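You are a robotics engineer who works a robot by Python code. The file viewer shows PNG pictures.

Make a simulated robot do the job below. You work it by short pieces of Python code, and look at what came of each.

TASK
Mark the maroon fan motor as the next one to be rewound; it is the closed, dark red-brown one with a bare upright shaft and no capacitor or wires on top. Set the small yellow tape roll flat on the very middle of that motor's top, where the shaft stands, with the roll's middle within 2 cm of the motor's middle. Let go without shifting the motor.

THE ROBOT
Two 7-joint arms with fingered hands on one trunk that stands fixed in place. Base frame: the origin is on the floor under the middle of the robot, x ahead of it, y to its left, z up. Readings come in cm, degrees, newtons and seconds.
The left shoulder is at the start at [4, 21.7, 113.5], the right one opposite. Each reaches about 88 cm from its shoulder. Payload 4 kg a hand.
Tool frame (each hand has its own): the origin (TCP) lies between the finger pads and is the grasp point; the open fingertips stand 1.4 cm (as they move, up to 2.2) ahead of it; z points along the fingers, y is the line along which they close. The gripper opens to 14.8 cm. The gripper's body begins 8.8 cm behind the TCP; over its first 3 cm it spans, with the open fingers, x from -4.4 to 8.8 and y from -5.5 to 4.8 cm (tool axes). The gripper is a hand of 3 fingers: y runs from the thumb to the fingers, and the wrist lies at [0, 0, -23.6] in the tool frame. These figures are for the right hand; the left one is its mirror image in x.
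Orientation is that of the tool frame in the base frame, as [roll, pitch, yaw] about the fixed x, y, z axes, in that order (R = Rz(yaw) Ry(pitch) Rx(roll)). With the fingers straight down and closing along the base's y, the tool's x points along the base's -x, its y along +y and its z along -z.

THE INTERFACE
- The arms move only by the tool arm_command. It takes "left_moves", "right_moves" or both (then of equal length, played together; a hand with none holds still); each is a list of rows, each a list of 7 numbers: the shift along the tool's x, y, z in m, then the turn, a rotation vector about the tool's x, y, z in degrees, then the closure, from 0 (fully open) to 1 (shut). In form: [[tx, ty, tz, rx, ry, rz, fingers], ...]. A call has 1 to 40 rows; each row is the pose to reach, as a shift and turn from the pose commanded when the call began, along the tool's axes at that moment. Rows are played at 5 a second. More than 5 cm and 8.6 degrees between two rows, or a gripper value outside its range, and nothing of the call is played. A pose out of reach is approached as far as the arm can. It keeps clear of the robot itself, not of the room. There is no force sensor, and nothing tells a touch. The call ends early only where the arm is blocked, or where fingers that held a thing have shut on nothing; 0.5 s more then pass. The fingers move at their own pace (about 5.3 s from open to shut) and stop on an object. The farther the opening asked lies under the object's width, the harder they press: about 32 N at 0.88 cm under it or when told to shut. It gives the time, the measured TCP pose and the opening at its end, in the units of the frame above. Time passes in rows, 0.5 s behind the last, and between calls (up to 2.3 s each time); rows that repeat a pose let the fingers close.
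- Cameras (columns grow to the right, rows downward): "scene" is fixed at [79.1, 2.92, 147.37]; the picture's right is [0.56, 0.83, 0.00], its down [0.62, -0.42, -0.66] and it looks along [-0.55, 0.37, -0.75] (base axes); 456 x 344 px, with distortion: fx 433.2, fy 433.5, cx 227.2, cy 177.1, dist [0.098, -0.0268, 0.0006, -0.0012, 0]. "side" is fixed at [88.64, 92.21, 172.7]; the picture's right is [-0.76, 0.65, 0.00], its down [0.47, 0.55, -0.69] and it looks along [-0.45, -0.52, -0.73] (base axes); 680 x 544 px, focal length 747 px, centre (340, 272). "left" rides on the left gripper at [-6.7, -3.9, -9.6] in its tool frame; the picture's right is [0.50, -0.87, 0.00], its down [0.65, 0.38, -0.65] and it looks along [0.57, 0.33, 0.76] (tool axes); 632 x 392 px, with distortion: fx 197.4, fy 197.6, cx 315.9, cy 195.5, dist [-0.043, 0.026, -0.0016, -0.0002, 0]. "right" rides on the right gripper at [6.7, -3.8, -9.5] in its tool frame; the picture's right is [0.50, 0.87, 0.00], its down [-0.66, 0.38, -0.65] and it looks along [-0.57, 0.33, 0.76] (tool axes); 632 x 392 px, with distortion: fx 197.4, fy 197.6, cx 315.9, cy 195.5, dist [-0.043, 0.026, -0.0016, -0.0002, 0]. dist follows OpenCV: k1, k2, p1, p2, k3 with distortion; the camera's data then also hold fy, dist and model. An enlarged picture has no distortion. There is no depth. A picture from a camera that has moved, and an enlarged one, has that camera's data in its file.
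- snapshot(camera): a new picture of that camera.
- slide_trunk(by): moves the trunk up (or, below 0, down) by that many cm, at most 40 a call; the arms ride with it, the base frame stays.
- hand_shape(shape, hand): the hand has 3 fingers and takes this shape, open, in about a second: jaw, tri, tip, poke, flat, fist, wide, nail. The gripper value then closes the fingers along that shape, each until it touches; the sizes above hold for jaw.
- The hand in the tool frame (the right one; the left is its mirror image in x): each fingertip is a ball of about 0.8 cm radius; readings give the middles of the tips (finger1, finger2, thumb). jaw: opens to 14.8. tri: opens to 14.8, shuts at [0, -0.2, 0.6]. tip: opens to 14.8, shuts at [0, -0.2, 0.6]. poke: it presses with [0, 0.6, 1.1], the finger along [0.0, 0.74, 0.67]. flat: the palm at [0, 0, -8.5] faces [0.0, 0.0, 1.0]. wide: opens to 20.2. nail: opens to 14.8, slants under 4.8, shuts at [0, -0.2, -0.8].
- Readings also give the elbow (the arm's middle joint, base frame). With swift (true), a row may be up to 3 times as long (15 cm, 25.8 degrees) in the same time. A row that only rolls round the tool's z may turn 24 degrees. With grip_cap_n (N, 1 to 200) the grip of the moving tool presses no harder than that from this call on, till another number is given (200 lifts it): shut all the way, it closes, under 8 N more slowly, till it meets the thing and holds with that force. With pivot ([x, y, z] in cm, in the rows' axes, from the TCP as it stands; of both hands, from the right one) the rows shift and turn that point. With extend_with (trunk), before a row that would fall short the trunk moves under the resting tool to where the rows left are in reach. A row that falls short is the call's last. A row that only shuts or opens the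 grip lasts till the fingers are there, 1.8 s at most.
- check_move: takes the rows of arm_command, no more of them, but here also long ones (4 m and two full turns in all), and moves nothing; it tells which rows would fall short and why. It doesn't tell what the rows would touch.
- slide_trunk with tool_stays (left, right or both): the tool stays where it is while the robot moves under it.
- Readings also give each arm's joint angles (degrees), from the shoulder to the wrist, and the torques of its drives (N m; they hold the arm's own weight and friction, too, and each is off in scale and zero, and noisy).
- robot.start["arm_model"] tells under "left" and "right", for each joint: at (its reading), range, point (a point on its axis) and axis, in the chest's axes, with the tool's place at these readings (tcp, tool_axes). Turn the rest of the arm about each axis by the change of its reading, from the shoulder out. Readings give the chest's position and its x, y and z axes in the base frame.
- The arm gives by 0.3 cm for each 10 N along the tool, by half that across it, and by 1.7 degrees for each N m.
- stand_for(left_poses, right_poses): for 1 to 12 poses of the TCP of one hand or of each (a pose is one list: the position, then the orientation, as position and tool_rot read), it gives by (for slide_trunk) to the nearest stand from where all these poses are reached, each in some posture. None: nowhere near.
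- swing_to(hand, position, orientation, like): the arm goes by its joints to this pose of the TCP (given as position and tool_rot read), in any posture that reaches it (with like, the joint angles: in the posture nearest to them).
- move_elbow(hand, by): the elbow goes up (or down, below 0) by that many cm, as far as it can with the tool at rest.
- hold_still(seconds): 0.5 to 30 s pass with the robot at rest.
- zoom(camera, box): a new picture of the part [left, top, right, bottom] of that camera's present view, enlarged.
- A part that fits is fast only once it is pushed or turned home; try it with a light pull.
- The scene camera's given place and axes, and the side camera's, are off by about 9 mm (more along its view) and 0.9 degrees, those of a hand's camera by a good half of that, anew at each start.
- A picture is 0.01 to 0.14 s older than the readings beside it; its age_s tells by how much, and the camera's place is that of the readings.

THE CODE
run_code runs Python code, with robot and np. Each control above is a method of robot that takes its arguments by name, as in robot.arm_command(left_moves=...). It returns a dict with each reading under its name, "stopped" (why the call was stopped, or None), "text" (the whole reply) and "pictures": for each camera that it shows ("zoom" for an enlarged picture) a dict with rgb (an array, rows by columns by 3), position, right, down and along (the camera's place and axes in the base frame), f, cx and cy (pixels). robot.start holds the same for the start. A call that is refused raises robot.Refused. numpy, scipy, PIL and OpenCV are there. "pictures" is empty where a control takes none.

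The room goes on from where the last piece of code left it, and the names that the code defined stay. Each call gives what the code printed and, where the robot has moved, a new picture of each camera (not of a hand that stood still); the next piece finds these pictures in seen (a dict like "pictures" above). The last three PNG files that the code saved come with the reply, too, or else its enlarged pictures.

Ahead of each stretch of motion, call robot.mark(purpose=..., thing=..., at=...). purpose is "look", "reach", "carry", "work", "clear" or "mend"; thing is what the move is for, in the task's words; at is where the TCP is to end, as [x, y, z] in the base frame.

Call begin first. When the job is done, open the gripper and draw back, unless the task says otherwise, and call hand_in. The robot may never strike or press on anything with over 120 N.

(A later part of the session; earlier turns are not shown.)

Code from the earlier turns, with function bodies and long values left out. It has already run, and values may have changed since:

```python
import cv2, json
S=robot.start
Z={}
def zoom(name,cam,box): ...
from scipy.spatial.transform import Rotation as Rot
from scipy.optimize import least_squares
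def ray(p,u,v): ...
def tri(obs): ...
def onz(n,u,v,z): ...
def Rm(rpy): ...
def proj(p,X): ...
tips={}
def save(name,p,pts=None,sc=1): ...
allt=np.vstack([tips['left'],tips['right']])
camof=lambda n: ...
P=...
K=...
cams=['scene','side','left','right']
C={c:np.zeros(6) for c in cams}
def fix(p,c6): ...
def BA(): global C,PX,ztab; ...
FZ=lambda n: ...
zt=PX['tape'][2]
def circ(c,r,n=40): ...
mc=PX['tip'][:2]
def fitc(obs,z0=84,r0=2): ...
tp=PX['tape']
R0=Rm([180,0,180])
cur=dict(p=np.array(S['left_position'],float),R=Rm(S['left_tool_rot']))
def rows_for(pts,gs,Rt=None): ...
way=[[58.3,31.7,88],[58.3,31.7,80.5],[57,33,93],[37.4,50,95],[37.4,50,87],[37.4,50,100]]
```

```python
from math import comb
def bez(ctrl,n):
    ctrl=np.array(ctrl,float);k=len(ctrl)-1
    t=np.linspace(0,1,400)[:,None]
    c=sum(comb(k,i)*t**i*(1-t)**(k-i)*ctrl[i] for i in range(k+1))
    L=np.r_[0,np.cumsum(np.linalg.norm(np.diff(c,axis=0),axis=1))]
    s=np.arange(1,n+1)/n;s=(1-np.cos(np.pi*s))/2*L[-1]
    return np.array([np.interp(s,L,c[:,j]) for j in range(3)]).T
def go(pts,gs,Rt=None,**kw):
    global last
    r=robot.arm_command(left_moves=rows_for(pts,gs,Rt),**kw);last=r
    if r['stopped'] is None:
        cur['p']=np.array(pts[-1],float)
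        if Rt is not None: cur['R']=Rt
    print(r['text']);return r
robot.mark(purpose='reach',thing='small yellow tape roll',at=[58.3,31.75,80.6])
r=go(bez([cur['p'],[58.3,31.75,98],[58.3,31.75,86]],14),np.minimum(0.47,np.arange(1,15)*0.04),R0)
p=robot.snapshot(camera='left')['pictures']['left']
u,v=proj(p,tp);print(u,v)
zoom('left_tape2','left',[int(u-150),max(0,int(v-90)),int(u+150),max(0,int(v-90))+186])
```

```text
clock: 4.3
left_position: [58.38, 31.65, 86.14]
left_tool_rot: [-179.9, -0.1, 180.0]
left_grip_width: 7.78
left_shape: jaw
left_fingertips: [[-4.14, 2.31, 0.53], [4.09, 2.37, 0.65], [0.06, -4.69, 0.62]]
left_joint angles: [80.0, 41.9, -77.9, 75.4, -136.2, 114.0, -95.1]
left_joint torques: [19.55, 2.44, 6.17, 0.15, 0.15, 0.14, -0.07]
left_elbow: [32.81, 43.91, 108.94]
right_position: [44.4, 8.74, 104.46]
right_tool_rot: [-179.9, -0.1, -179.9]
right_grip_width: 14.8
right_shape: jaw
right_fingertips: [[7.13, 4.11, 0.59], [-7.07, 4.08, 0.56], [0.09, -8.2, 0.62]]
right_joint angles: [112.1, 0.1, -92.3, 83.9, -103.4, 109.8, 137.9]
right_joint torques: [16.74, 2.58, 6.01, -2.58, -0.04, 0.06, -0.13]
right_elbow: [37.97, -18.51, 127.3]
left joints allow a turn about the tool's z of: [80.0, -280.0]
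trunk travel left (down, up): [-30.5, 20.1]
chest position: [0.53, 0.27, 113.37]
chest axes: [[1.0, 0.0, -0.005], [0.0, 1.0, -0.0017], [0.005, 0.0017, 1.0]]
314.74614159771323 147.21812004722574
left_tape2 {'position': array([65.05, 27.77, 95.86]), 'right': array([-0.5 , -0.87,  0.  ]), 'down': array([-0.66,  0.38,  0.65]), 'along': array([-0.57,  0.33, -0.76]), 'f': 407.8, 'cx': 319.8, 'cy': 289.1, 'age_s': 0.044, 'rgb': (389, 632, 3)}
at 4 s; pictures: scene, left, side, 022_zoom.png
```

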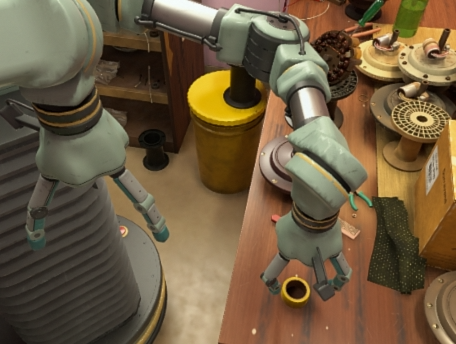

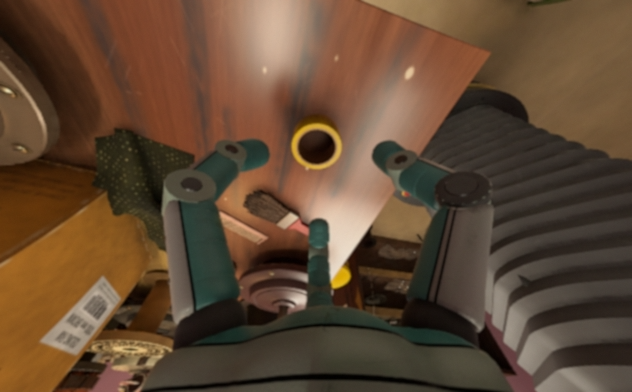

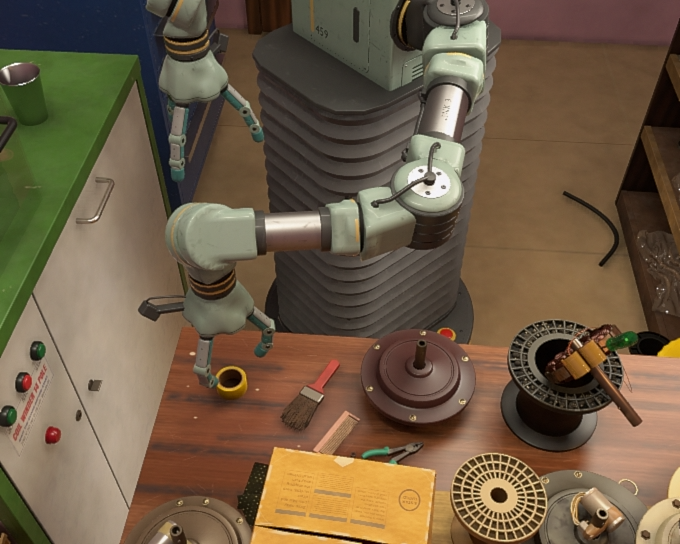

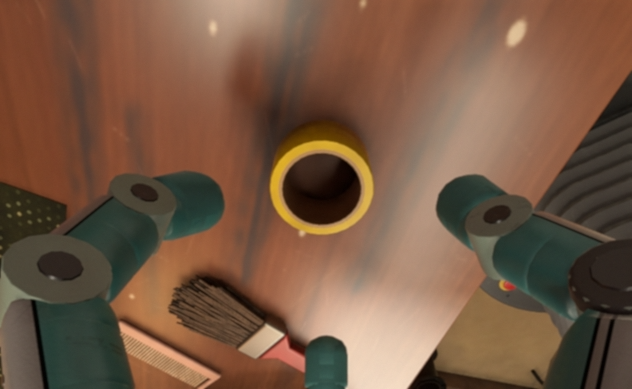

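```python
def ring_pts(name,seed,rmax):
    # outer edge of dark hole along rays from seed
    im=cv2.GaussianBlur(Z[name]['rgb'].astype(np.float32),(0,0),0.7)[...,0];out=[]
    for a in np.linspace(0,2*np.pi,36,endpoint=False):
        t=np.arange(rmax*0.3,rmax,0.25);xs=(seed[0]+t*np.cos(a)).astype(np.float32);ys=(seed[1]+t*np.sin(a)).astype(np.float32)
        pr=cv2.remap(im,xs[None],ys[None],cv2.INTER_CUBIC)[0];g=np.gradient(pr);i=g.argmax();out.append((xs[i],ys[i]))
    return out
def fit_ring(name,pts,z):
    q=FZ(name);X=np.array([onz(q,u,v,z)[:2] for u,v in pts])
    s=least_squares(lambda x:np.linalg.norm(X-x[:2],axis=1)-x[2],[*X.mean(0),1.7],loss='soft_l1',f_scale=.03)
    return s.x,proj(q,[*s.x[:2],z]),s.fun.std()
obs=[]
for n,seed,rm in [('left_tape2',(322,189),50),('side_tape',(329,248),100),('scene_tape',(223,158),66),('right_tape',(285,229),52)]:
    x,uv,sd=fit_ring(n,ring_pts(n,seed,rm),zt);print(n,x,uv,sd);obs.append((n,*uv))
P['tape']=obs
P['t1'].append(('left_tape2',516.5,33));P['t2'].append(('left_tape2',302,233));P['t3'].append(('left_tape2',362.5,3));P['t4'].append(('left_tape2',213,28));P['t5'].append(('left_tape2',132,296.5))
BA()
tl=np.array(last['left_position'])+np.array(last['left_fingertips'])@Rm(last['left_tool_rot']).T
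zoom('side_h2','side',[165,295,295,410]);save('a',FZ('side_h2'),tl)
zoom('scene_h2','scene',[245,235,365,320]);save('b',FZ('scene_h2'),tl,2)
zoom('left_motor2','left',[215,235,345,315]);save('c',FZ('left_motor2'),np.array([PX[k] for k in PX if k!='tape']),2)
```

```text
left_tape2 [58.55 31.73  1.69] [321.32 190.73] 0.012976046970867357
side_tape [58.31 31.71  1.73] [328.41 246.66] 0.006970478930910163
scene_tape [58.29 31.77  1.73] [223.03 156.93] 0.007350853693203903
right_tape [58.35 31.74  1.72] [284.17 229.78] 0.015480700918599037
cost 25.25384125841118 171 max 2.7020076320852167 {'scene': array([ 0.54,  0.18, -0.86, -0.3 , -0.  , -0.41]), 'side': array([ 0.49, -0.39,  0.33, -0.2 , -0.13, -0.03]), 'left': array([-0.21,  0.02, -1.15, -0.17, -0.1 , -0.26]), 'right': array([ 0.03, -0.03, -1.34,  0.2 , -0.18,  0.56])}
tip [37.3  50.14 89.34] [0.12 0.1  0.12]
tape [58.39 31.8  80.36] [0.11 0.09 0.14]
sA [31.39 45.13 82.22] [0.13 0.1  0.13]
sB [30.01 52.77 82.2 ] [0.13 0.11 0.13]
sC [35.98 57.74 82.21] [0.13 0.12 0.14]
sD [43.24 55.13 82.21] [0.13 0.11 0.13]
sE [44.59 47.45 82.22] [0.12 0.1  0.13]
sF [38.66 42.52 82.21] [0.12 0.1  0.13]
t1 [59.45 22.39 77.99] [0.11 0.09 0.13]
t2 [55.67 34.55 77.98] [0.11 0.1  0.13]
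t3 [63.34 27.2  77.98] [0.11 0.1  0.13]
t4 [65.51 32.66 77.98] [0.11 0.1  0.13]
t5 [56.86 46.23 77.98] [0.12 0.11 0.13]
nut [51.91 52.38 78.26] [0.13 0.11 0.16]
estop [-8.44 19.56 25.11] [0.84 0.49 1.31]
brush [43.38 38.58 78.69] [0.15 0.13 0.24]
[77.98 82.21]
side_h2 {'position': array([ 88.64,  92.21, 172.7 ]), 'right': array([-0.76,  0.65,  0.  ]), 'down': array([ 0.47,  0.55, -0.69]), 'along': array([-0.45, -0.52, -0.73]), 'f': 3535.1, 'cx': 860.3, 'cy': -108.8, 'age_s': 0.018, 'rgb': (544, 680, 3)}
scene_h2 {'position': array([ 79.1 ,   2.92, 147.37]), 'right': array([0.56, 0.83, 0.  ]), 'down': array([ 0.62, -0.42, -0.66]), 'along': array([-0.55,  0.37, -0.75]), 'f': 1663.6, 'cx': -68.1, 'cy': -208.0, 'age_s': 0.039, 'rgb': (347, 456, 3)}
left_motor2 {'position': array([65.05, 27.77, 95.86]), 'right': array([-0.5 , -0.87,  0.  ]), 'down': array([-0.66,  0.38,  0.65]), 'along': array([-0.57,  0.33, -0.76]), 'f': 933.4, 'cx': 489.2, 'cy': -187.2, 'age_s': 0.044, 'rgb': (389, 632, 3)}
at 4 s; pictures: a.png, b.png, c.png
```

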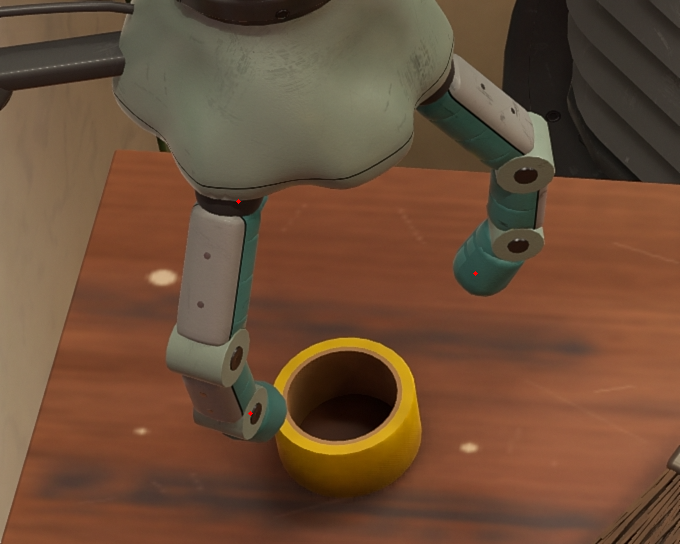

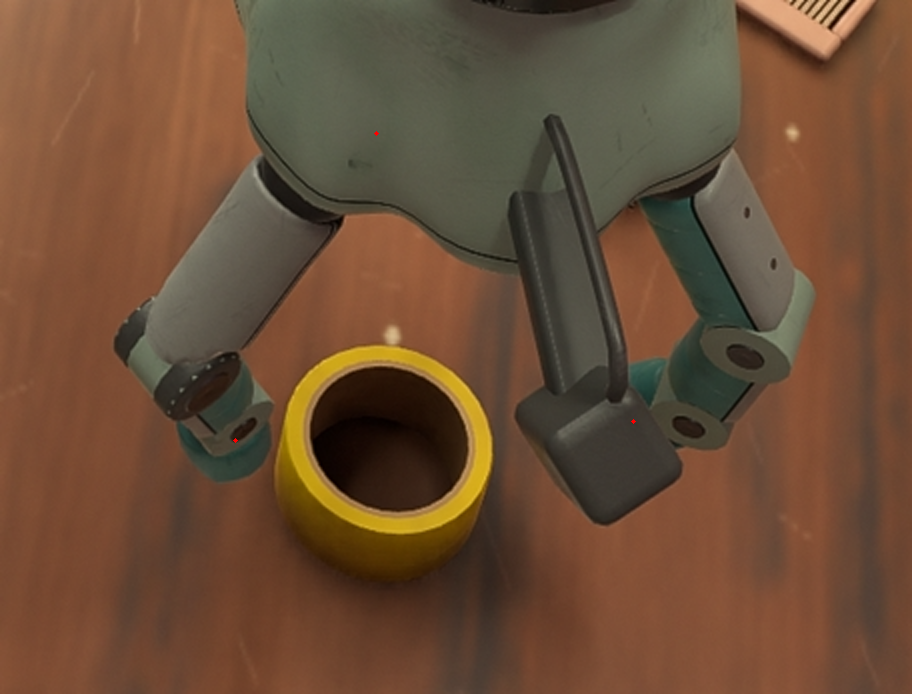

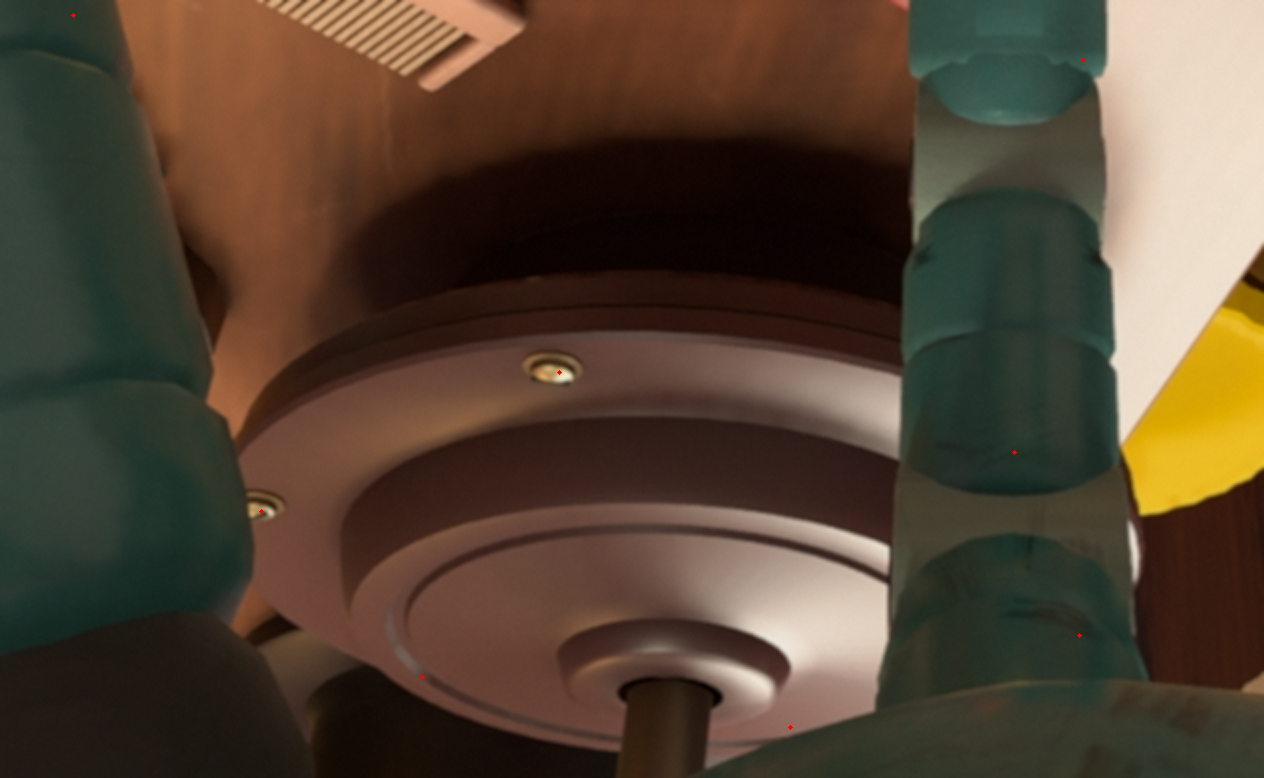

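```python
g=[58.4,31.8,79.8]
robot.mark(purpose='reach',thing='small yellow tape roll',at=g)
pts=list(bez([cur['p'],g],6))+[np.array(g)]
r=go(pts,[.47,.47,.48,.5,.52,.54,1.0],grip_cap_n=10)
zoom('side_g','side',[175,320,285,415]);zoom('scene_g','scene',[250,245,350,325]);zoom('left_g','left',[200,120,430,265])
```

```text
clock: 7.5
left_position: [58.46, 31.65, 80.07]
left_tool_rot: [-179.9, -0.1, 180.0]
left_grip_width: 4.34
left_shape: jaw
left_fingertips: [[-2.33, 1.28, 0.46], [2.49, 1.4, 0.48], [0.03, -2.88, 0.5]]
left_joint angles: [72.3, 40.5, -75.1, 72.7, -138.2, 107.8, -93.8]
left_joint torques: [18.85, 2.89, 6.15, 0.19, 0.11, 0.1, -0.08]
left_elbow: [32.52, 43.27, 105.17]
right_position: [44.41, 8.74, 104.46]
right_tool_rot: [-179.9, -0.1, -179.9]
right_grip_width: 14.8
right_shape: jaw
right_fingertips: [[7.13, 4.11, 0.59], [-7.07, 4.08, 0.56], [0.09, -8.2, 0.62]]
right_joint angles: [112.1, 0.1, -92.3, 83.9, -103.4, 109.8, 137.9]
right_joint torques: [16.71, 2.39, 6.17, -2.44, -0.06, 0.06, -0.08]
right_elbow: [37.97, -18.51, 127.3]
left joints allow a turn about the tool's z of: [80.0, -280.0]
trunk travel left (down, up): [-30.5, 20.1]
chest position: [0.54, 0.28, 113.36]
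chest axes: [[1.0, 0.0, -0.005], [0.0, 1.0, -0.0017], [0.005, 0.0017, 1.0]]
side_g {'position': array([ 88.64,  92.21, 172.7 ]), 'right': array([-0.76,  0.65,  0.  ]), 'down': array([ 0.47,  0.55, -0.69]), 'along': array([-0.45, -0.52, -0.73]), 'f': 4279.4, 'cx': 969.9, 'cy': -274.9, 'age_s': 0.015, 'rgb': (544, 680, 3)}
scene_g {'position': array([ 79.1 ,   2.92, 147.37]), 'right': array([0.56, 0.83, 0.  ]), 'down': array([ 0.62, -0.42, -0.66]), 'along': array([-0.55,  0.37, -0.75]), 'f': 1903.1, 'cx': -89.1, 'cy': -295.2, 'age_s': 0.036, 'rgb': (347, 456, 3)}
left_g {'position': array([65.26, 27.83, 89.63]), 'right': array([-0.5 , -0.87,  0.  ]), 'down': array([-0.66,  0.38,  0.65]), 'along': array([-0.57,  0.33, -0.76]), 'f': 523.0, 'cx': 318.1, 'cy': 202.0, 'age_s': 0.041, 'rgb': (389, 632, 3)}
at 8 s; pictures: scene, left, side, 028_zoom.png, 029_zoom.png, 030_zoom.png
```

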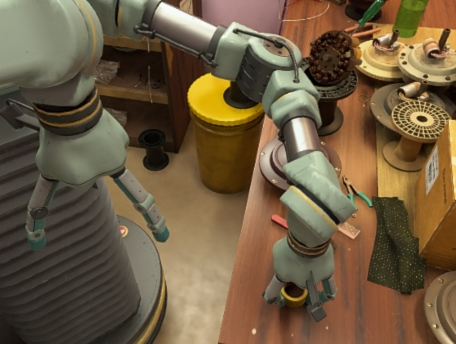

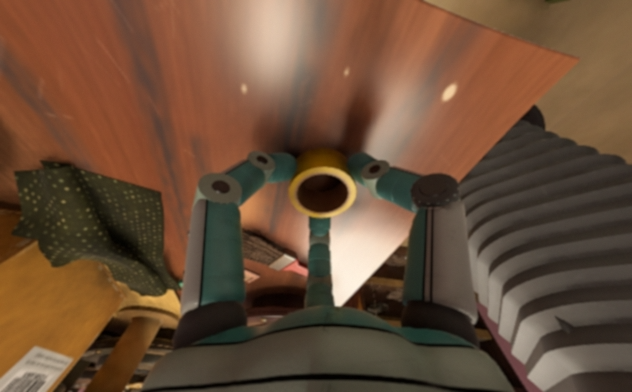

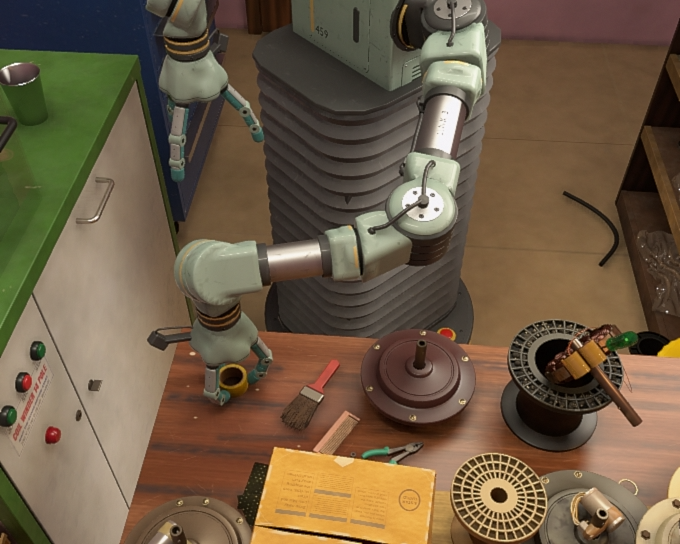

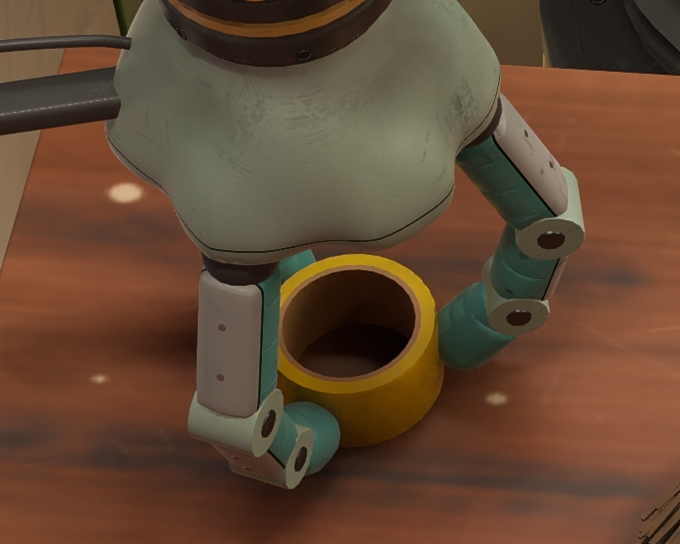

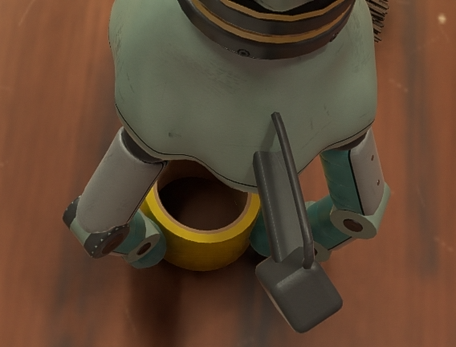

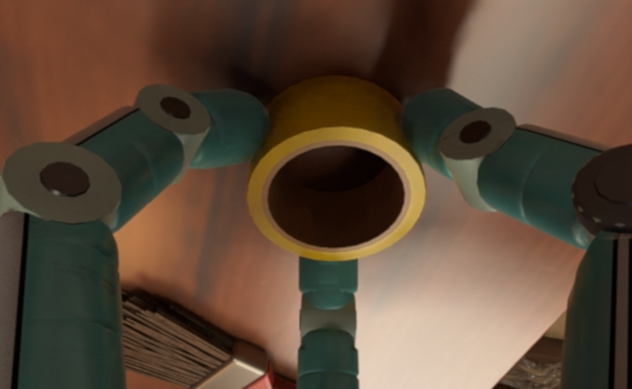

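```python
def ring3d(obs,c0,r=1.73):
    rays=[ray(FZ(n),u,v) for n,pts in obs for u,v in pts]
    O=np.array([o for o,d in rays]);D=np.array([d for o,d in rays])
    def res(x):
        nn=np.array([x[3],x[4],1.]);t=((x[:3]-O)@nn)/(D@nn)
        return np.linalg.norm(O+D*t[:,None]-x[:3],axis=1)-x[5]
    s=least_squares(res,[*c0,0,0,r],loss='soft_l1',f_scale=.05)
    s=least_squares(res,s.x,loss='cauchy',f_scale=.02)
    print('centre',s.x[:3],'tilt',np.degrees(s.x[3:5]),'r',s.x[5].round(3),'med',np.median(abs(s.fun)).round(3))
    return s.x
o0=[(n,ring_pts(n,s,rm)) for n,s,rm in [('left_tape2',(322,189),50),('side_tape',(329,248),100),('scene_tape',(223,158),66)]]
x0=ring3d(o0,PX['tape'])
o1=[('side_g',ring_pts('side_g',(349,322),75)),('left_g',ring_pts('left_g',(336,197),78)),('scene_g',ring_pts('scene_g',(203,188),52)[2:19])]
x1=ring3d(o1,PX['tape'])
print('in hand',x1[:3]-np.array(last['left_position']))
mc=PX['tip'][:2]
print('hole',fitc([('side_motor',318,230),('side_motor',372,232),('side_motor',344,251),('scene_motor',208,126),('scene_motor',244,129),('scene_motor',225,140),('left_motor',301,222)]))
save('a',FZ('side_g'),np.vstack([circ(x1[:3],2.25),circ(x1[:3]-[0,0,2.38],2.25)]))
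save('b',FZ('left_g'),np.vstack([circ(x1[:3],2.25),circ(x1[:3]-[0,0,2.38],2.25)]))
```

```text
centre [58.39 31.8  80.38] tilt [-0.22  0.17] r 1.737 med 0.009
centre [58.07 31.61 80.43] tilt [-1.25 -0.09] r 1.73 med 0.014
in hand [-0.39 -0.04  0.36]
hole (array([84.32,  0.94]), array([ 0.01, -0.  ,  0.04, -0.08,  0.06, -0.  , -0.02]))
at 8 s; pictures: a.png, b.png
```

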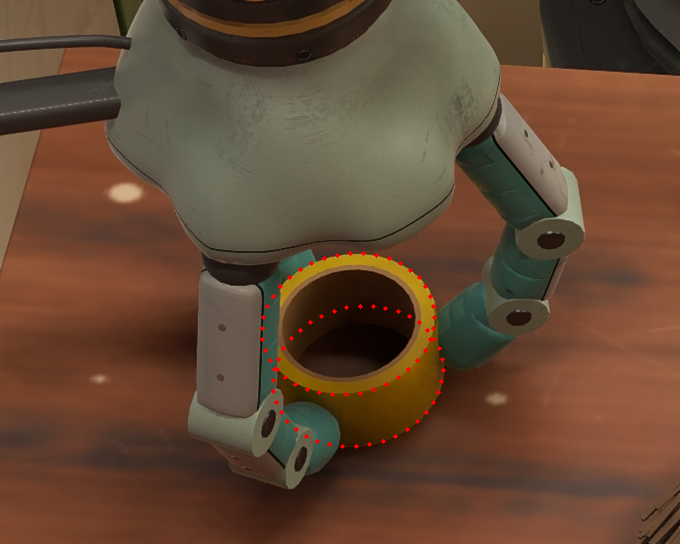

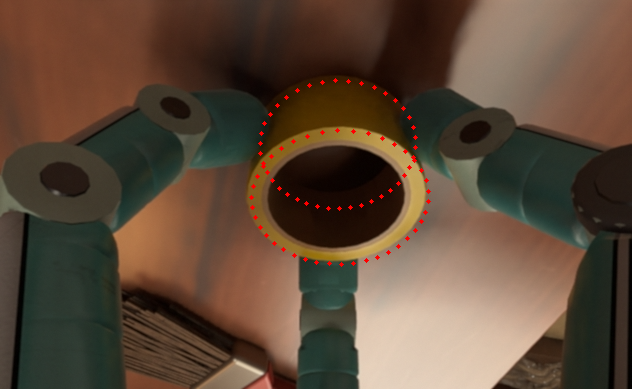

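```python
off=x1[:3]-cur['p']
tgt=np.array([mc[0]-off[0],mc[1]-off[1],92.8])
pts=bez([cur['p'],[58.4,31.8,96],[tgt[0]+1.5,tgt[1]-1.3,99.5],tgt],16)
d=np.linalg.norm(pts[:,:2]-mc,axis=1);print(np.c_[pts,d])
assert (pts[d<11,2]>92.5).all()
robot.mark(purpose='carry',thing='small yellow tape roll',at=[float(tgt[0]),float(tgt[1]),86.0])
r=go(pts,1.0)
u,v=proj(fix(S['pictures']['side'],C['side']),tgt-[0,0,3]);zoom('side_c','side',[int(u-62),int(v-50),int(u+62),int(v+50)])
u,v=proj(fix(S['pictures']['scene'],C['scene']),tgt-[0,0,3]);zoom('scene_c','scene',[int(u-50),int(v-38),int(u+50),int(v+38)])
zoom('left_c','left',[200,95,430,240])
```

```text
[[58.4  31.8  80.16 27.95]
 [58.35 31.85 81.22 27.89]
 [58.14 32.03 82.93 27.61]
 [57.61 32.5  85.15 26.9 ]
 [56.59 33.42 87.63 25.53]
 [55.01 34.83 90.07 23.41]
 [52.94 36.68 92.22 20.63]
 [50.53 38.83 93.93 17.4 ]
 [47.96 41.13 95.13 13.95]
 [45.39 43.43 95.82 10.51]
 [42.98 45.58 96.01  7.28]
 [40.87 47.45 95.73  4.47]
 [39.22 48.93 95.02  2.27]
 [38.17 49.86 94.02  0.91]
 [37.72 50.25 93.14  0.44]
 [37.63 50.33 92.8   0.39]]
clock: 11.3
left_position: [37.56, 50.25, 92.93]
left_tool_rot: [-179.9, -0.1, 180.0]
left_grip_width: 4.34
left_shape: jaw
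left_fingertips: [[-2.33, 1.28, 0.46], [2.49, 1.4, 0.48], [0.03, -2.88, 0.5]]
left_joint angles: [87.5, 84.5, -80.9, 106.8, -128.5, 118.6, -107.7]
left_joint torques: [7.84, 1.61, 6.42, -1.13, 0.21, -0.03, -0.1]
left_elbow: [10.57, 57.66, 113.43]
right_position: [44.48, 8.75, 104.5]
right_tool_rot: [-179.9, -0.1, -179.9]
right_grip_width: 14.8
right_shape: jaw
right_fingertips: [[7.13, 4.11, 0.59], [-7.07, 4.08, 0.56], [0.09, -8.2, 0.62]]
right_joint angles: [112.0, 0.3, -92.3, 83.8, -103.4, 109.8, 137.7]
right_joint torques: [17.07, 2.74, 6.12, -2.62, -0.05, 0.06, -0.1]
right_elbow: [38.07, -18.82, 126.75]
left joints allow a turn about the tool's z of: [60.0, -280.0]
trunk travel left (down, up): [-30.5, 20.1]
chest position: [0.39, 0.24, 113.38]
chest axes: [[1.0, 0.0, -0.0038], [0.0, 1.0, -0.0025], [0.0038, 0.0025, 1.0]]
side_c {'position': array([ 88.64,  92.21, 172.7 ]), 'right': array([-0.76,  0.65,  0.  ]), 'down': array([ 0.47,  0.55, -0.69]), 'along': array([-0.45, -0.52, -0.73]), 'f': 4065.4, 'cx': -100.6, 'cy': -114.2, 'age_s': 0.038, 'rgb': (544, 680, 3)}
scene_c {'position': array([ 79.1 ,   2.92, 147.37]), 'right': array([0.56, 0.83, 0.  ]), 'down': array([ 0.62, -0.42, -0.66]), 'along': array([-0.55,  0.37, -0.75]), 'f': 1984.8, 'cx': -130.8, 'cy': 365.3, 'age_s': 0.025, 'rgb': (347, 456, 3)}
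left_c {'position': array([ 44.25,  46.38, 102.52]), 'right': array([-0.5 , -0.87,  0.  ]), 'down': array([-0.65,  0.38,  0.65]), 'along': array([-0.57,  0.32, -0.76]), 'f': 523.0, 'cx': 318.1, 'cy': 269.6, 'age_s': 0.031, 'rgb': (389, 632, 3)}
at 11 s; pictures: scene, left, side, 033_zoom.png, 034_zoom.png, 035_zoom.png
```

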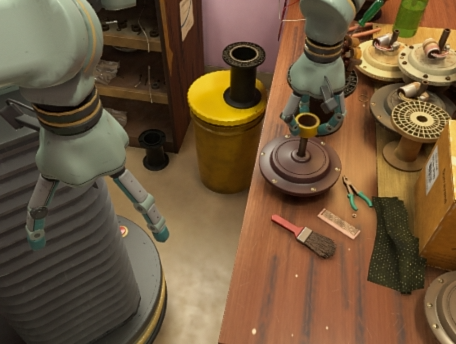

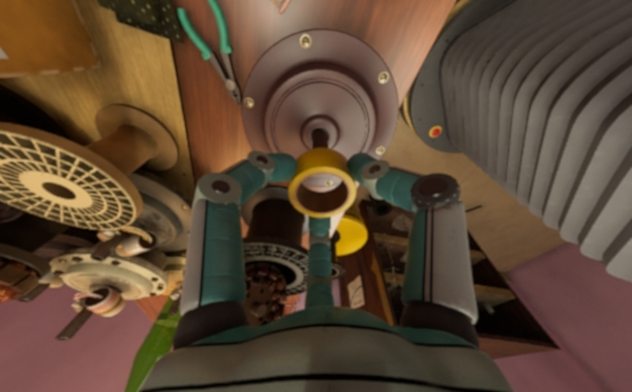

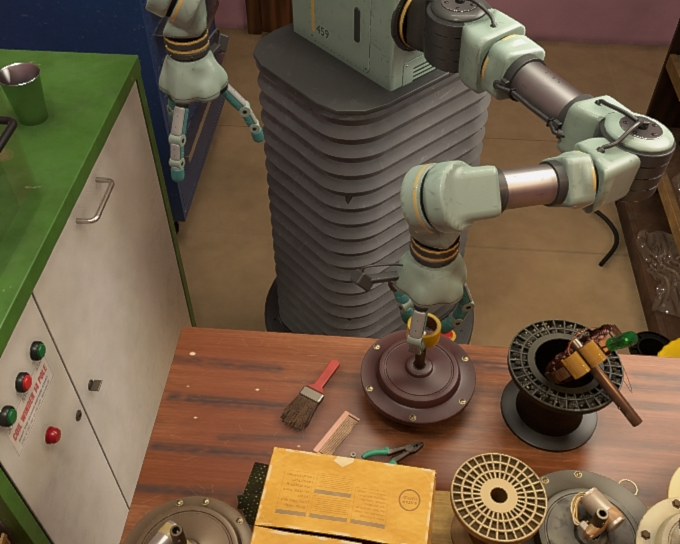

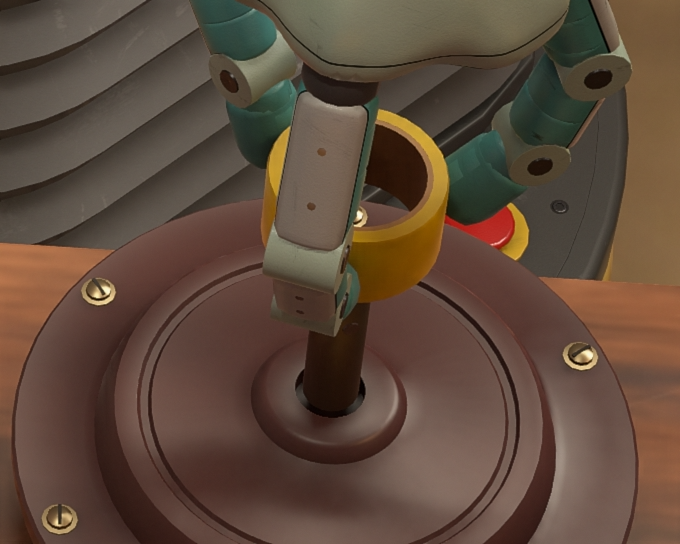

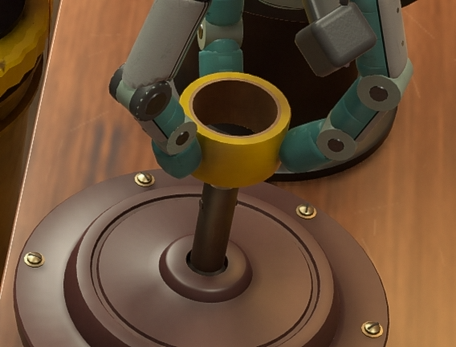

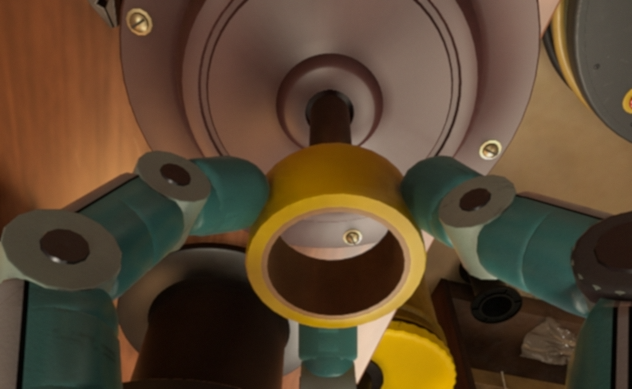

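```python
sp=ring_pts('side_c',(358,176),76)
o2=[('side_c',sp[29:]+sp[:2]),('scene_c',ring_pts('scene_c',(236,108),48)),('left_c',ring_pts('left_c',(336,265),78)[:20])]
x2=ring3d(o2,tgt+off)
print('motor',mc,'screws mean',np.mean([PX['s'+k] for k in 'ABCDEF'],0))
print('left cam screws',[onz(FZ('left_c'),u,v,82.21)-PX[k] for k,u,v in [('sD',139,22),('sA',490,149.5),('sB',352,238)]])
for nm,n in zip('abc',['side_c','scene_c','left_c']):
    save(nm,FZ(n),np.vstack([circ([*mc,x2[2]],2.25),circ([*mc,x2[2]-2.4],2.25),circ([*mc,84.32],0.94,16),circ([*mc,84.3],1.73,24)]),2 if n!='side_c' else 1)
```

```text
centre [37.27 50.12 93.38] tilt [-0.66 -0.38] r 1.738 med 0.009
motor [37.3  50.14] screws mean [37.31 50.12 82.21]
left cam screws [array([-0.01, -0.03, -0.  ]), array([-0.01,  0.04, -0.01]), array([-0.01,  0.04,  0.01])]
at 11 s; pictures: a.png, b.png, c.png
```

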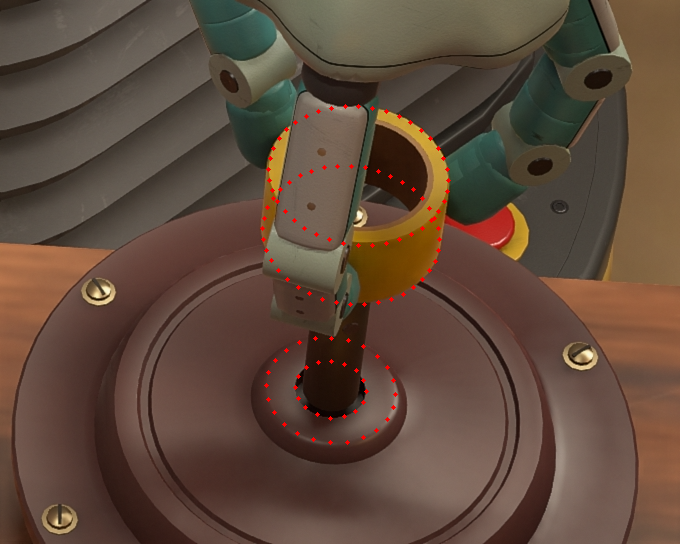

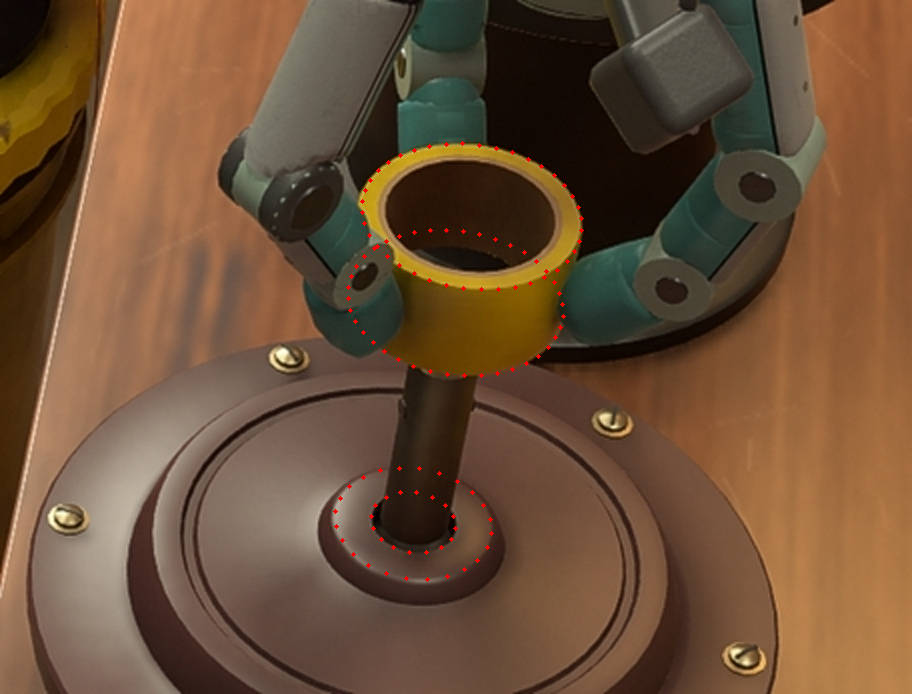

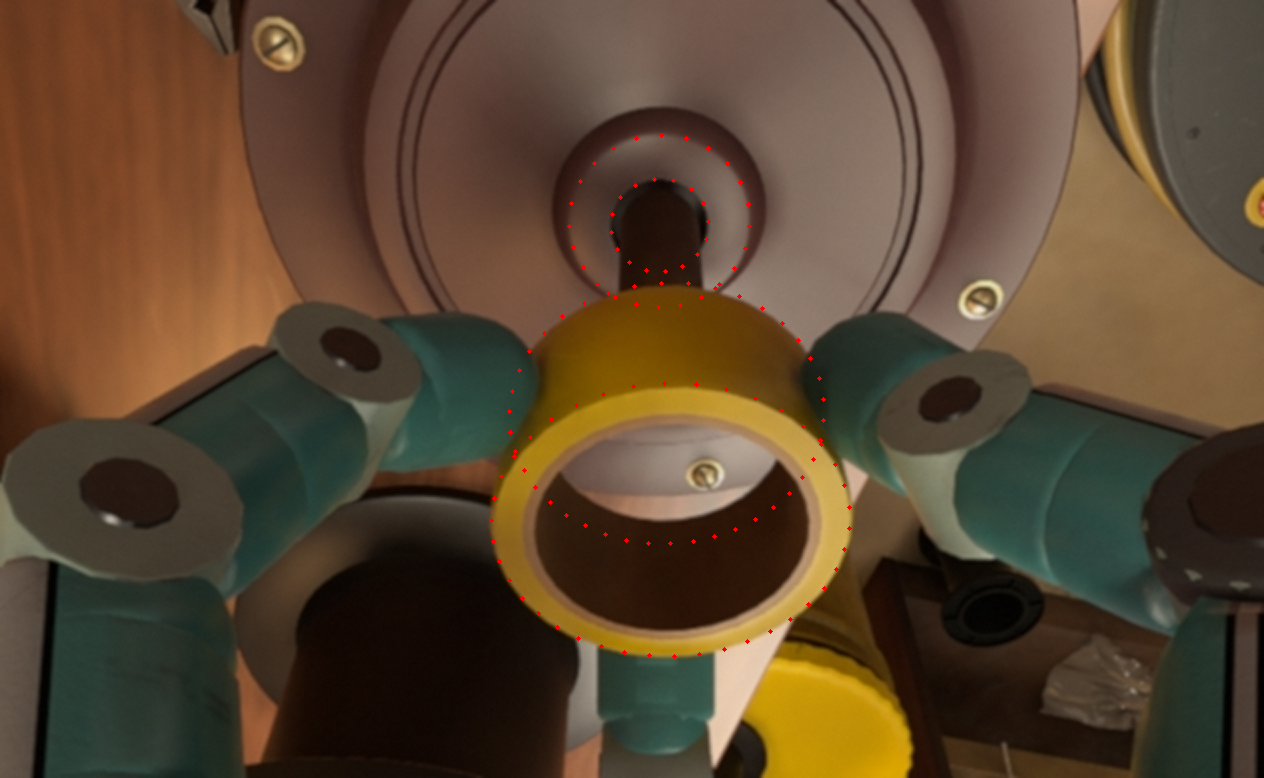

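```python
t2=np.array([cur['p'][0]+0.03,cur['p'][1]+0.02,86.08])
robot.mark(purpose='carry',thing='small yellow tape roll',at=[float(a) for a in t2])
r=go(bez([cur['p'],t2],9),1.0)
zoom('side_d','side',[358,305,482,405]);zoom('scene_d','scene',[252,110,352,186]);zoom('left_d','left',[200,95,430,240])
```

```text
clock: 13.4
left_position: [37.55, 50.45, 86.28]
left_tool_rot: [-179.9, -0.1, 180.0]
left_grip_width: 4.34
left_shape: jaw
left_fingertips: [[-2.33, 1.28, 0.46], [2.49, 1.4, 0.48], [0.03, -2.88, 0.5]]
left_joint angles: [78.5, 84.5, -83.5, 106.5, -124.8, 103.1, -100.1]
left_joint torques: [7.44, 4.38, 6.35, -0.94, 0.19, 0.0, -0.13]
left_elbow: [10.54, 57.65, 112.47]
right_position: [44.46, 8.76, 104.51]
right_tool_rot: [-179.9, -0.1, -179.9]
right_grip_width: 14.8
right_shape: jaw
right_fingertips: [[7.13, 4.11, 0.59], [-7.07, 4.08, 0.56], [0.09, -8.2, 0.62]]
right_joint angles: [112.0, 0.3, -92.3, 83.8, -103.4, 109.8, 137.7]
right_joint torques: [16.66, 2.59, 6.08, -2.67, -0.1, 0.07, -0.13]
right_elbow: [38.07, -18.82, 126.75]
left joints allow a turn about the tool's z of: [70.0, -270.0]
trunk travel left (down, up): [-30.5, 20.1]
chest position: [0.39, 0.24, 113.38]
chest axes: [[1.0, 0.0, -0.0038], [0.0, 1.0, -0.0025], [0.0038, 0.0025, 1.0]]
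side_d {'position': array([ 88.64,  92.21, 172.7 ]), 'right': array([-0.76,  0.65,  0.  ]), 'down': array([ 0.47,  0.55, -0.69]), 'along': array([-0.45, -0.52, -0.73]), 'f': 4065.4, 'cx': -95.2, 'cy': -179.5, 'age_s': 0.047, 'rgb': (544, 680, 3)}
scene_d {'position': array([ 79.1 ,   2.92, 147.37]), 'right': array([0.56, 0.83, 0.  ]), 'down': array([ 0.62, -0.42, -0.66]), 'along': array([-0.55,  0.37, -0.75]), 'f': 1982.6, 'cx': -112.4, 'cy': 306.2, 'age_s': 0.034, 'rgb': (347, 456, 3)}
left_d {'position': array([44.33, 46.43, 95.89]), 'right': array([-0.5 , -0.87,  0.  ]), 'down': array([-0.65,  0.38,  0.65]), 'along': array([-0.57,  0.32, -0.76]), 'f': 523.0, 'cx': 318.1, 'cy': 269.6, 'age_s': 0.04, 'rgb': (389, 632, 3)}
at 13 s; pictures: scene, left, side, 038_zoom.png, 039_zoom.png, 040_zoom.png
```

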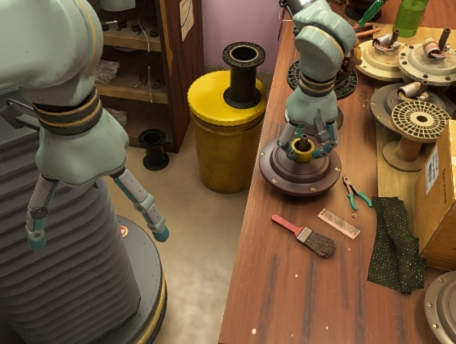

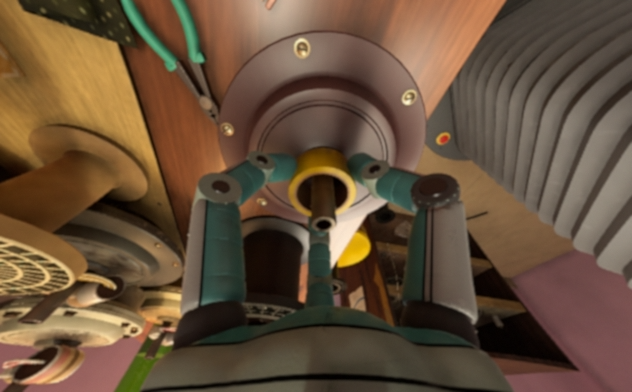

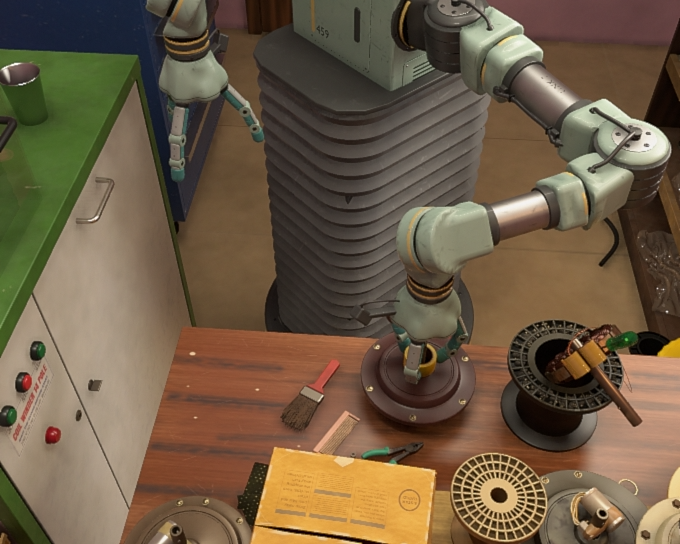

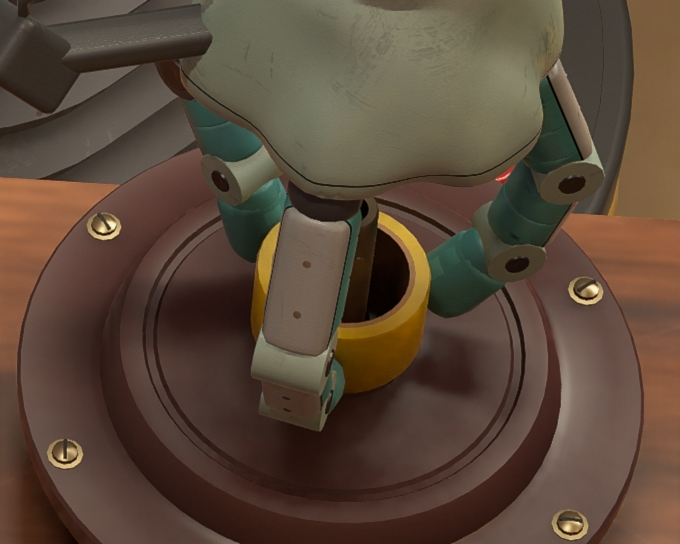

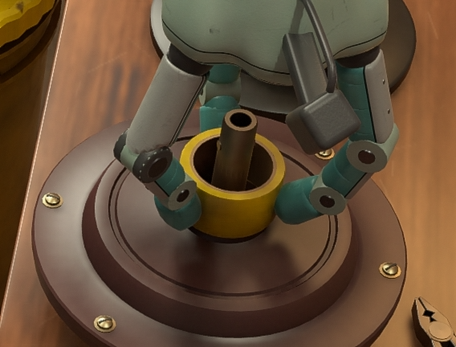

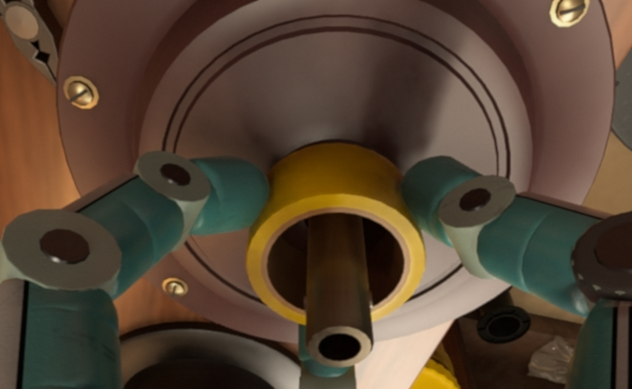

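```python
sp=ring_pts('side_d',(344,272),76);sc=ring_pts('scene_d',(233,166),47)
o3=[('side_d',sp[31:]+sp[:9]),('scene_d',sc[:23]+sc[32:]),('left_d',ring_pts('left_d',(336,265),78)[14:])]
x3=ring3d(o3,t2+off);print('bottom',x3[2]-2.39,'off',x3[:2]-mc)
```

```text
centre [37.34 50.18 86.77] tilt [-0.16 -0.37] r 1.73 med 0.009
bottom 84.38282073731541 off [0.04 0.04]
at 13 s; pictures: none, as the robot has not moved
```

```python
p0=cur['p']-[0,0,0.08];up=np.array([p0[0],p0[1],103.])
robot.mark(purpose='clear',thing='small yellow tape roll',at=[float(a) for a in up])
r=go([p0],[0.52])
r=go(bez([p0,up],12),np.linspace(0.48,0,12))
zoom('side_e','side',[358,315,482,430]);zoom('scene_e','scene',[252,122,352,210]);zoom('left_e','left',[255,55,385,175])
```

```text
clock: 14.6
left_position: [37.53, 50.27, 85.97]
left_tool_rot: [-179.9, -0.1, 179.9]
left_grip_width: 7.09
left_shape: jaw
left_fingertips: [[-3.68, 2.05, 0.62], [3.63, 2.18, 0.63], [0.0, -4.29, 0.5]]
left_joint angles: [78.2, 84.5, -83.6, 106.6, -124.7, 102.7, -99.8]
left_joint torques: [8.49, 3.83, 6.63, -0.77, 0.18, 0.08, -0.09]
left_elbow: [10.54, 57.65, 112.47]
right_position: [44.46, 8.76, 104.5]
right_tool_rot: [-179.9, -0.1, -179.9]
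right_grip_width: 14.8
right_shape: jaw
right_fingertips: [[7.13, 4.11, 0.59], [-7.07, 4.08, 0.56], [0.09, -8.2, 0.62]]
right_joint angles: [112.0, 0.2, -92.3, 83.8, -103.4, 109.8, 137.7]
right_joint torques: [16.74, 2.92, 5.9, -2.55, -0.09, 0.05, -0.07]
right_elbow: [38.07, -18.82, 126.75]
left joints allow a turn about the tool's z of: [70.0, -270.0]
trunk travel left (down, up): [-30.5, 20.1]
chest position: [0.39, 0.24, 113.38]
chest axes: [[1.0, 0.0, -0.0038], [0.0, 1.0, -0.0025], [0.0038, 0.0025, 1.0]]
clock: 17.3
left_position: [37.58, 50.23, 103.11]
left_tool_rot: [-179.9, -0.1, 179.9]
left_grip_width: 14.65
left_shape: jaw
left_fingertips: [[-7.26, 4.07, 0.55], [7.12, 4.13, 0.57], [0.03, -8.18, 0.57]]
left_joint angles: [101.9, 80.7, -78.0, 102.1, -142.9, 147.9, -127.0]
left_joint torques: [9.32, -3.7, 5.95, -1.37, 0.05, 0.18, -0.13]
left_elbow: [12.38, 57.36, 115.92]
right_position: [44.47, 8.76, 104.5]
right_tool_rot: [-179.9, -0.1, -179.9]
right_grip_width: 14.8
right_shape: jaw
right_fingertips: [[7.13, 4.11, 0.59], [-7.07, 4.08, 0.56], [0.09, -8.2, 0.62]]
right_joint angles: [112.0, 0.2, -92.3, 83.8, -103.4, 109.8, 137.7]
right_joint torques: [16.57, 2.66, 6.04, -2.6, 0.01, 0.07, -0.06]
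right_elbow: [38.07, -18.82, 126.75]
left joints allow a turn about the tool's z of: [50.0, -310.0]
trunk travel left (down, up): [-30.5, 20.1]
chest position: [0.4, 0.23, 113.38]
chest axes: [[1.0, 0.0, -0.0039], [0.0, 1.0, -0.0025], [0.0039, 0.0025, 1.0]]
side_e {'position': array([ 88.64,  92.21, 172.7 ]), 'right': array([-0.76,  0.65,  0.  ]), 'down': array([ 0.47,  0.55, -0.69]), 'along': array([-0.45, -0.52, -0.73]), 'f': 3535.1, 'cx': -38.4, 'cy': -203.4, 'age_s': 0.03, 'rgb': (544, 680, 3)}
scene_e {'position': array([ 79.1 ,   2.92, 147.37]), 'right': array([0.56, 0.83, 0.  ]), 'down': array([ 0.62, -0.42, -0.66]), 'along': array([-0.55,  0.37, -0.75]), 'f': 1711.2, 'cx': -65.8, 'cy': 217.1, 'age_s': 0.018, 'rgb': (347, 456, 3)}
left_e {'position': array([ 44.36,  46.34, 112.72]), 'right': array([-0.5 , -0.87,  0.  ]), 'down': array([-0.66,  0.38,  0.65]), 'along': array([-0.57,  0.32, -0.76]), 'f': 631.0, 'cx': 302.6, 'cy': 454.7, 'age_s': 0.023, 'rgb': (389, 632, 3)}
at 17 s; pictures: scene, left, side, 044_zoom.png, 045_zoom.png, 046_zoom.png
```

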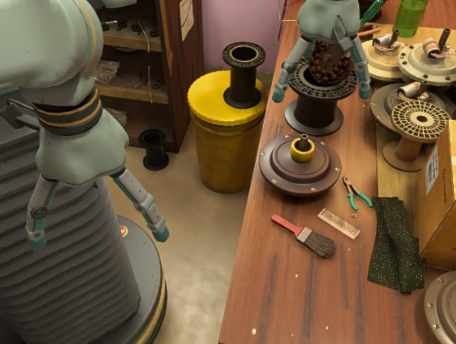

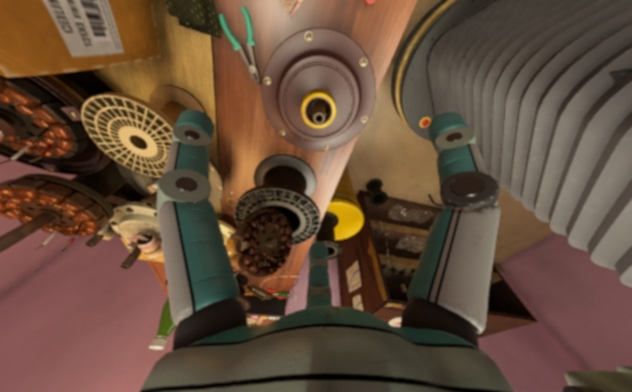

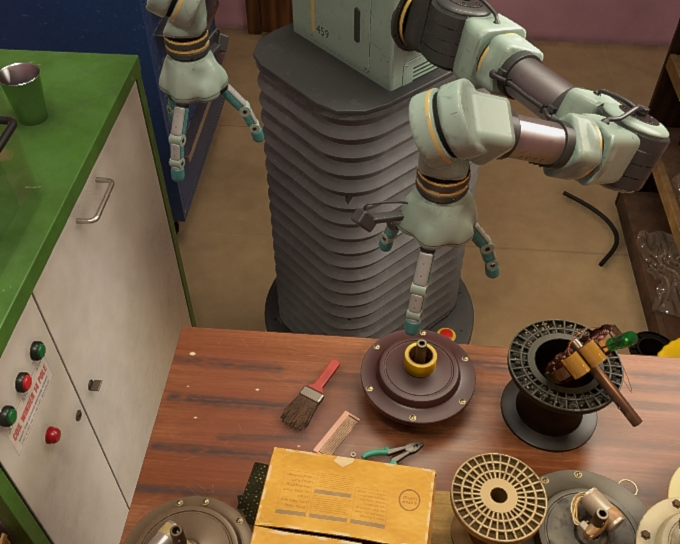

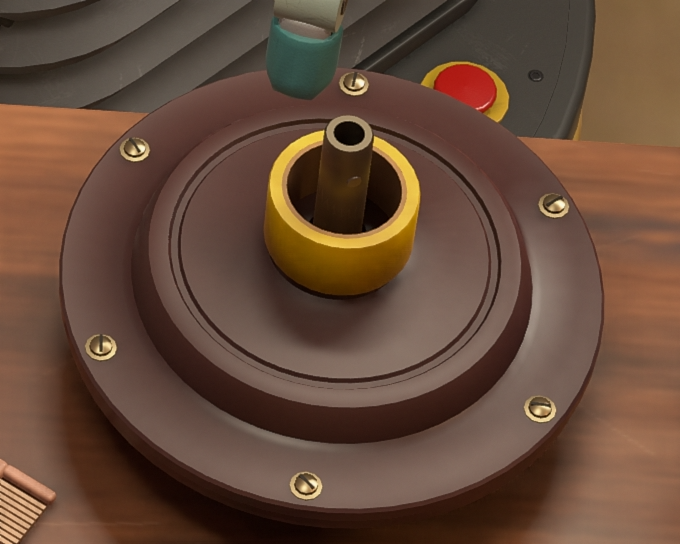

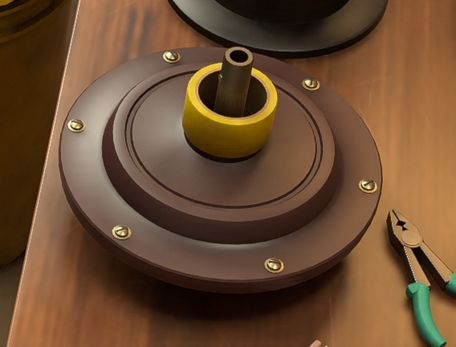

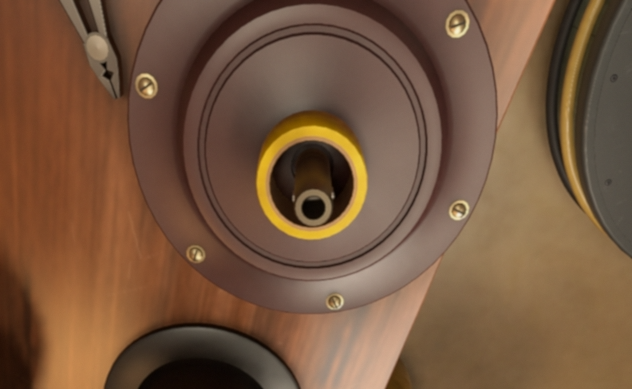

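```python
sp=ring_pts('side_e',(345,188),66);sc=ring_pts('scene_e',(232,94),41)
x4=ring3d([('side_e',sp[:24]+sp[31:]),('scene_e',sc[:24]+sc[32:]),('left_e',ring_pts('left_e',(312,183),48))],x3[:3])
print('offset from motor middle',x4[:2]-mc,'bottom',x4[2]-2.39)
print('shaft tip moved',tri([(FZ('side_e'),349.5,133.5),(FZ('scene_e'),238.5,56)])[0]-PX['tip'])
print('screw moved',tri([(FZ('side_e'),306,485),(FZ('scene_e'),368,186)])[0]-PX['sD'])
```

```text
centre [37.31 50.2  86.77] tilt [-0.53  0.07] r 1.737 med 0.015
offset from motor middle [0.02 0.06] bottom 84.37922511788753
shaft tip moved [0.01 0.01 0.02]
screw moved [ 0.02 -0.01  0.01]
at 17 s; pictures: none, as the robot has not moved
```

Request:
hand_in()

```text
Handed in.
```

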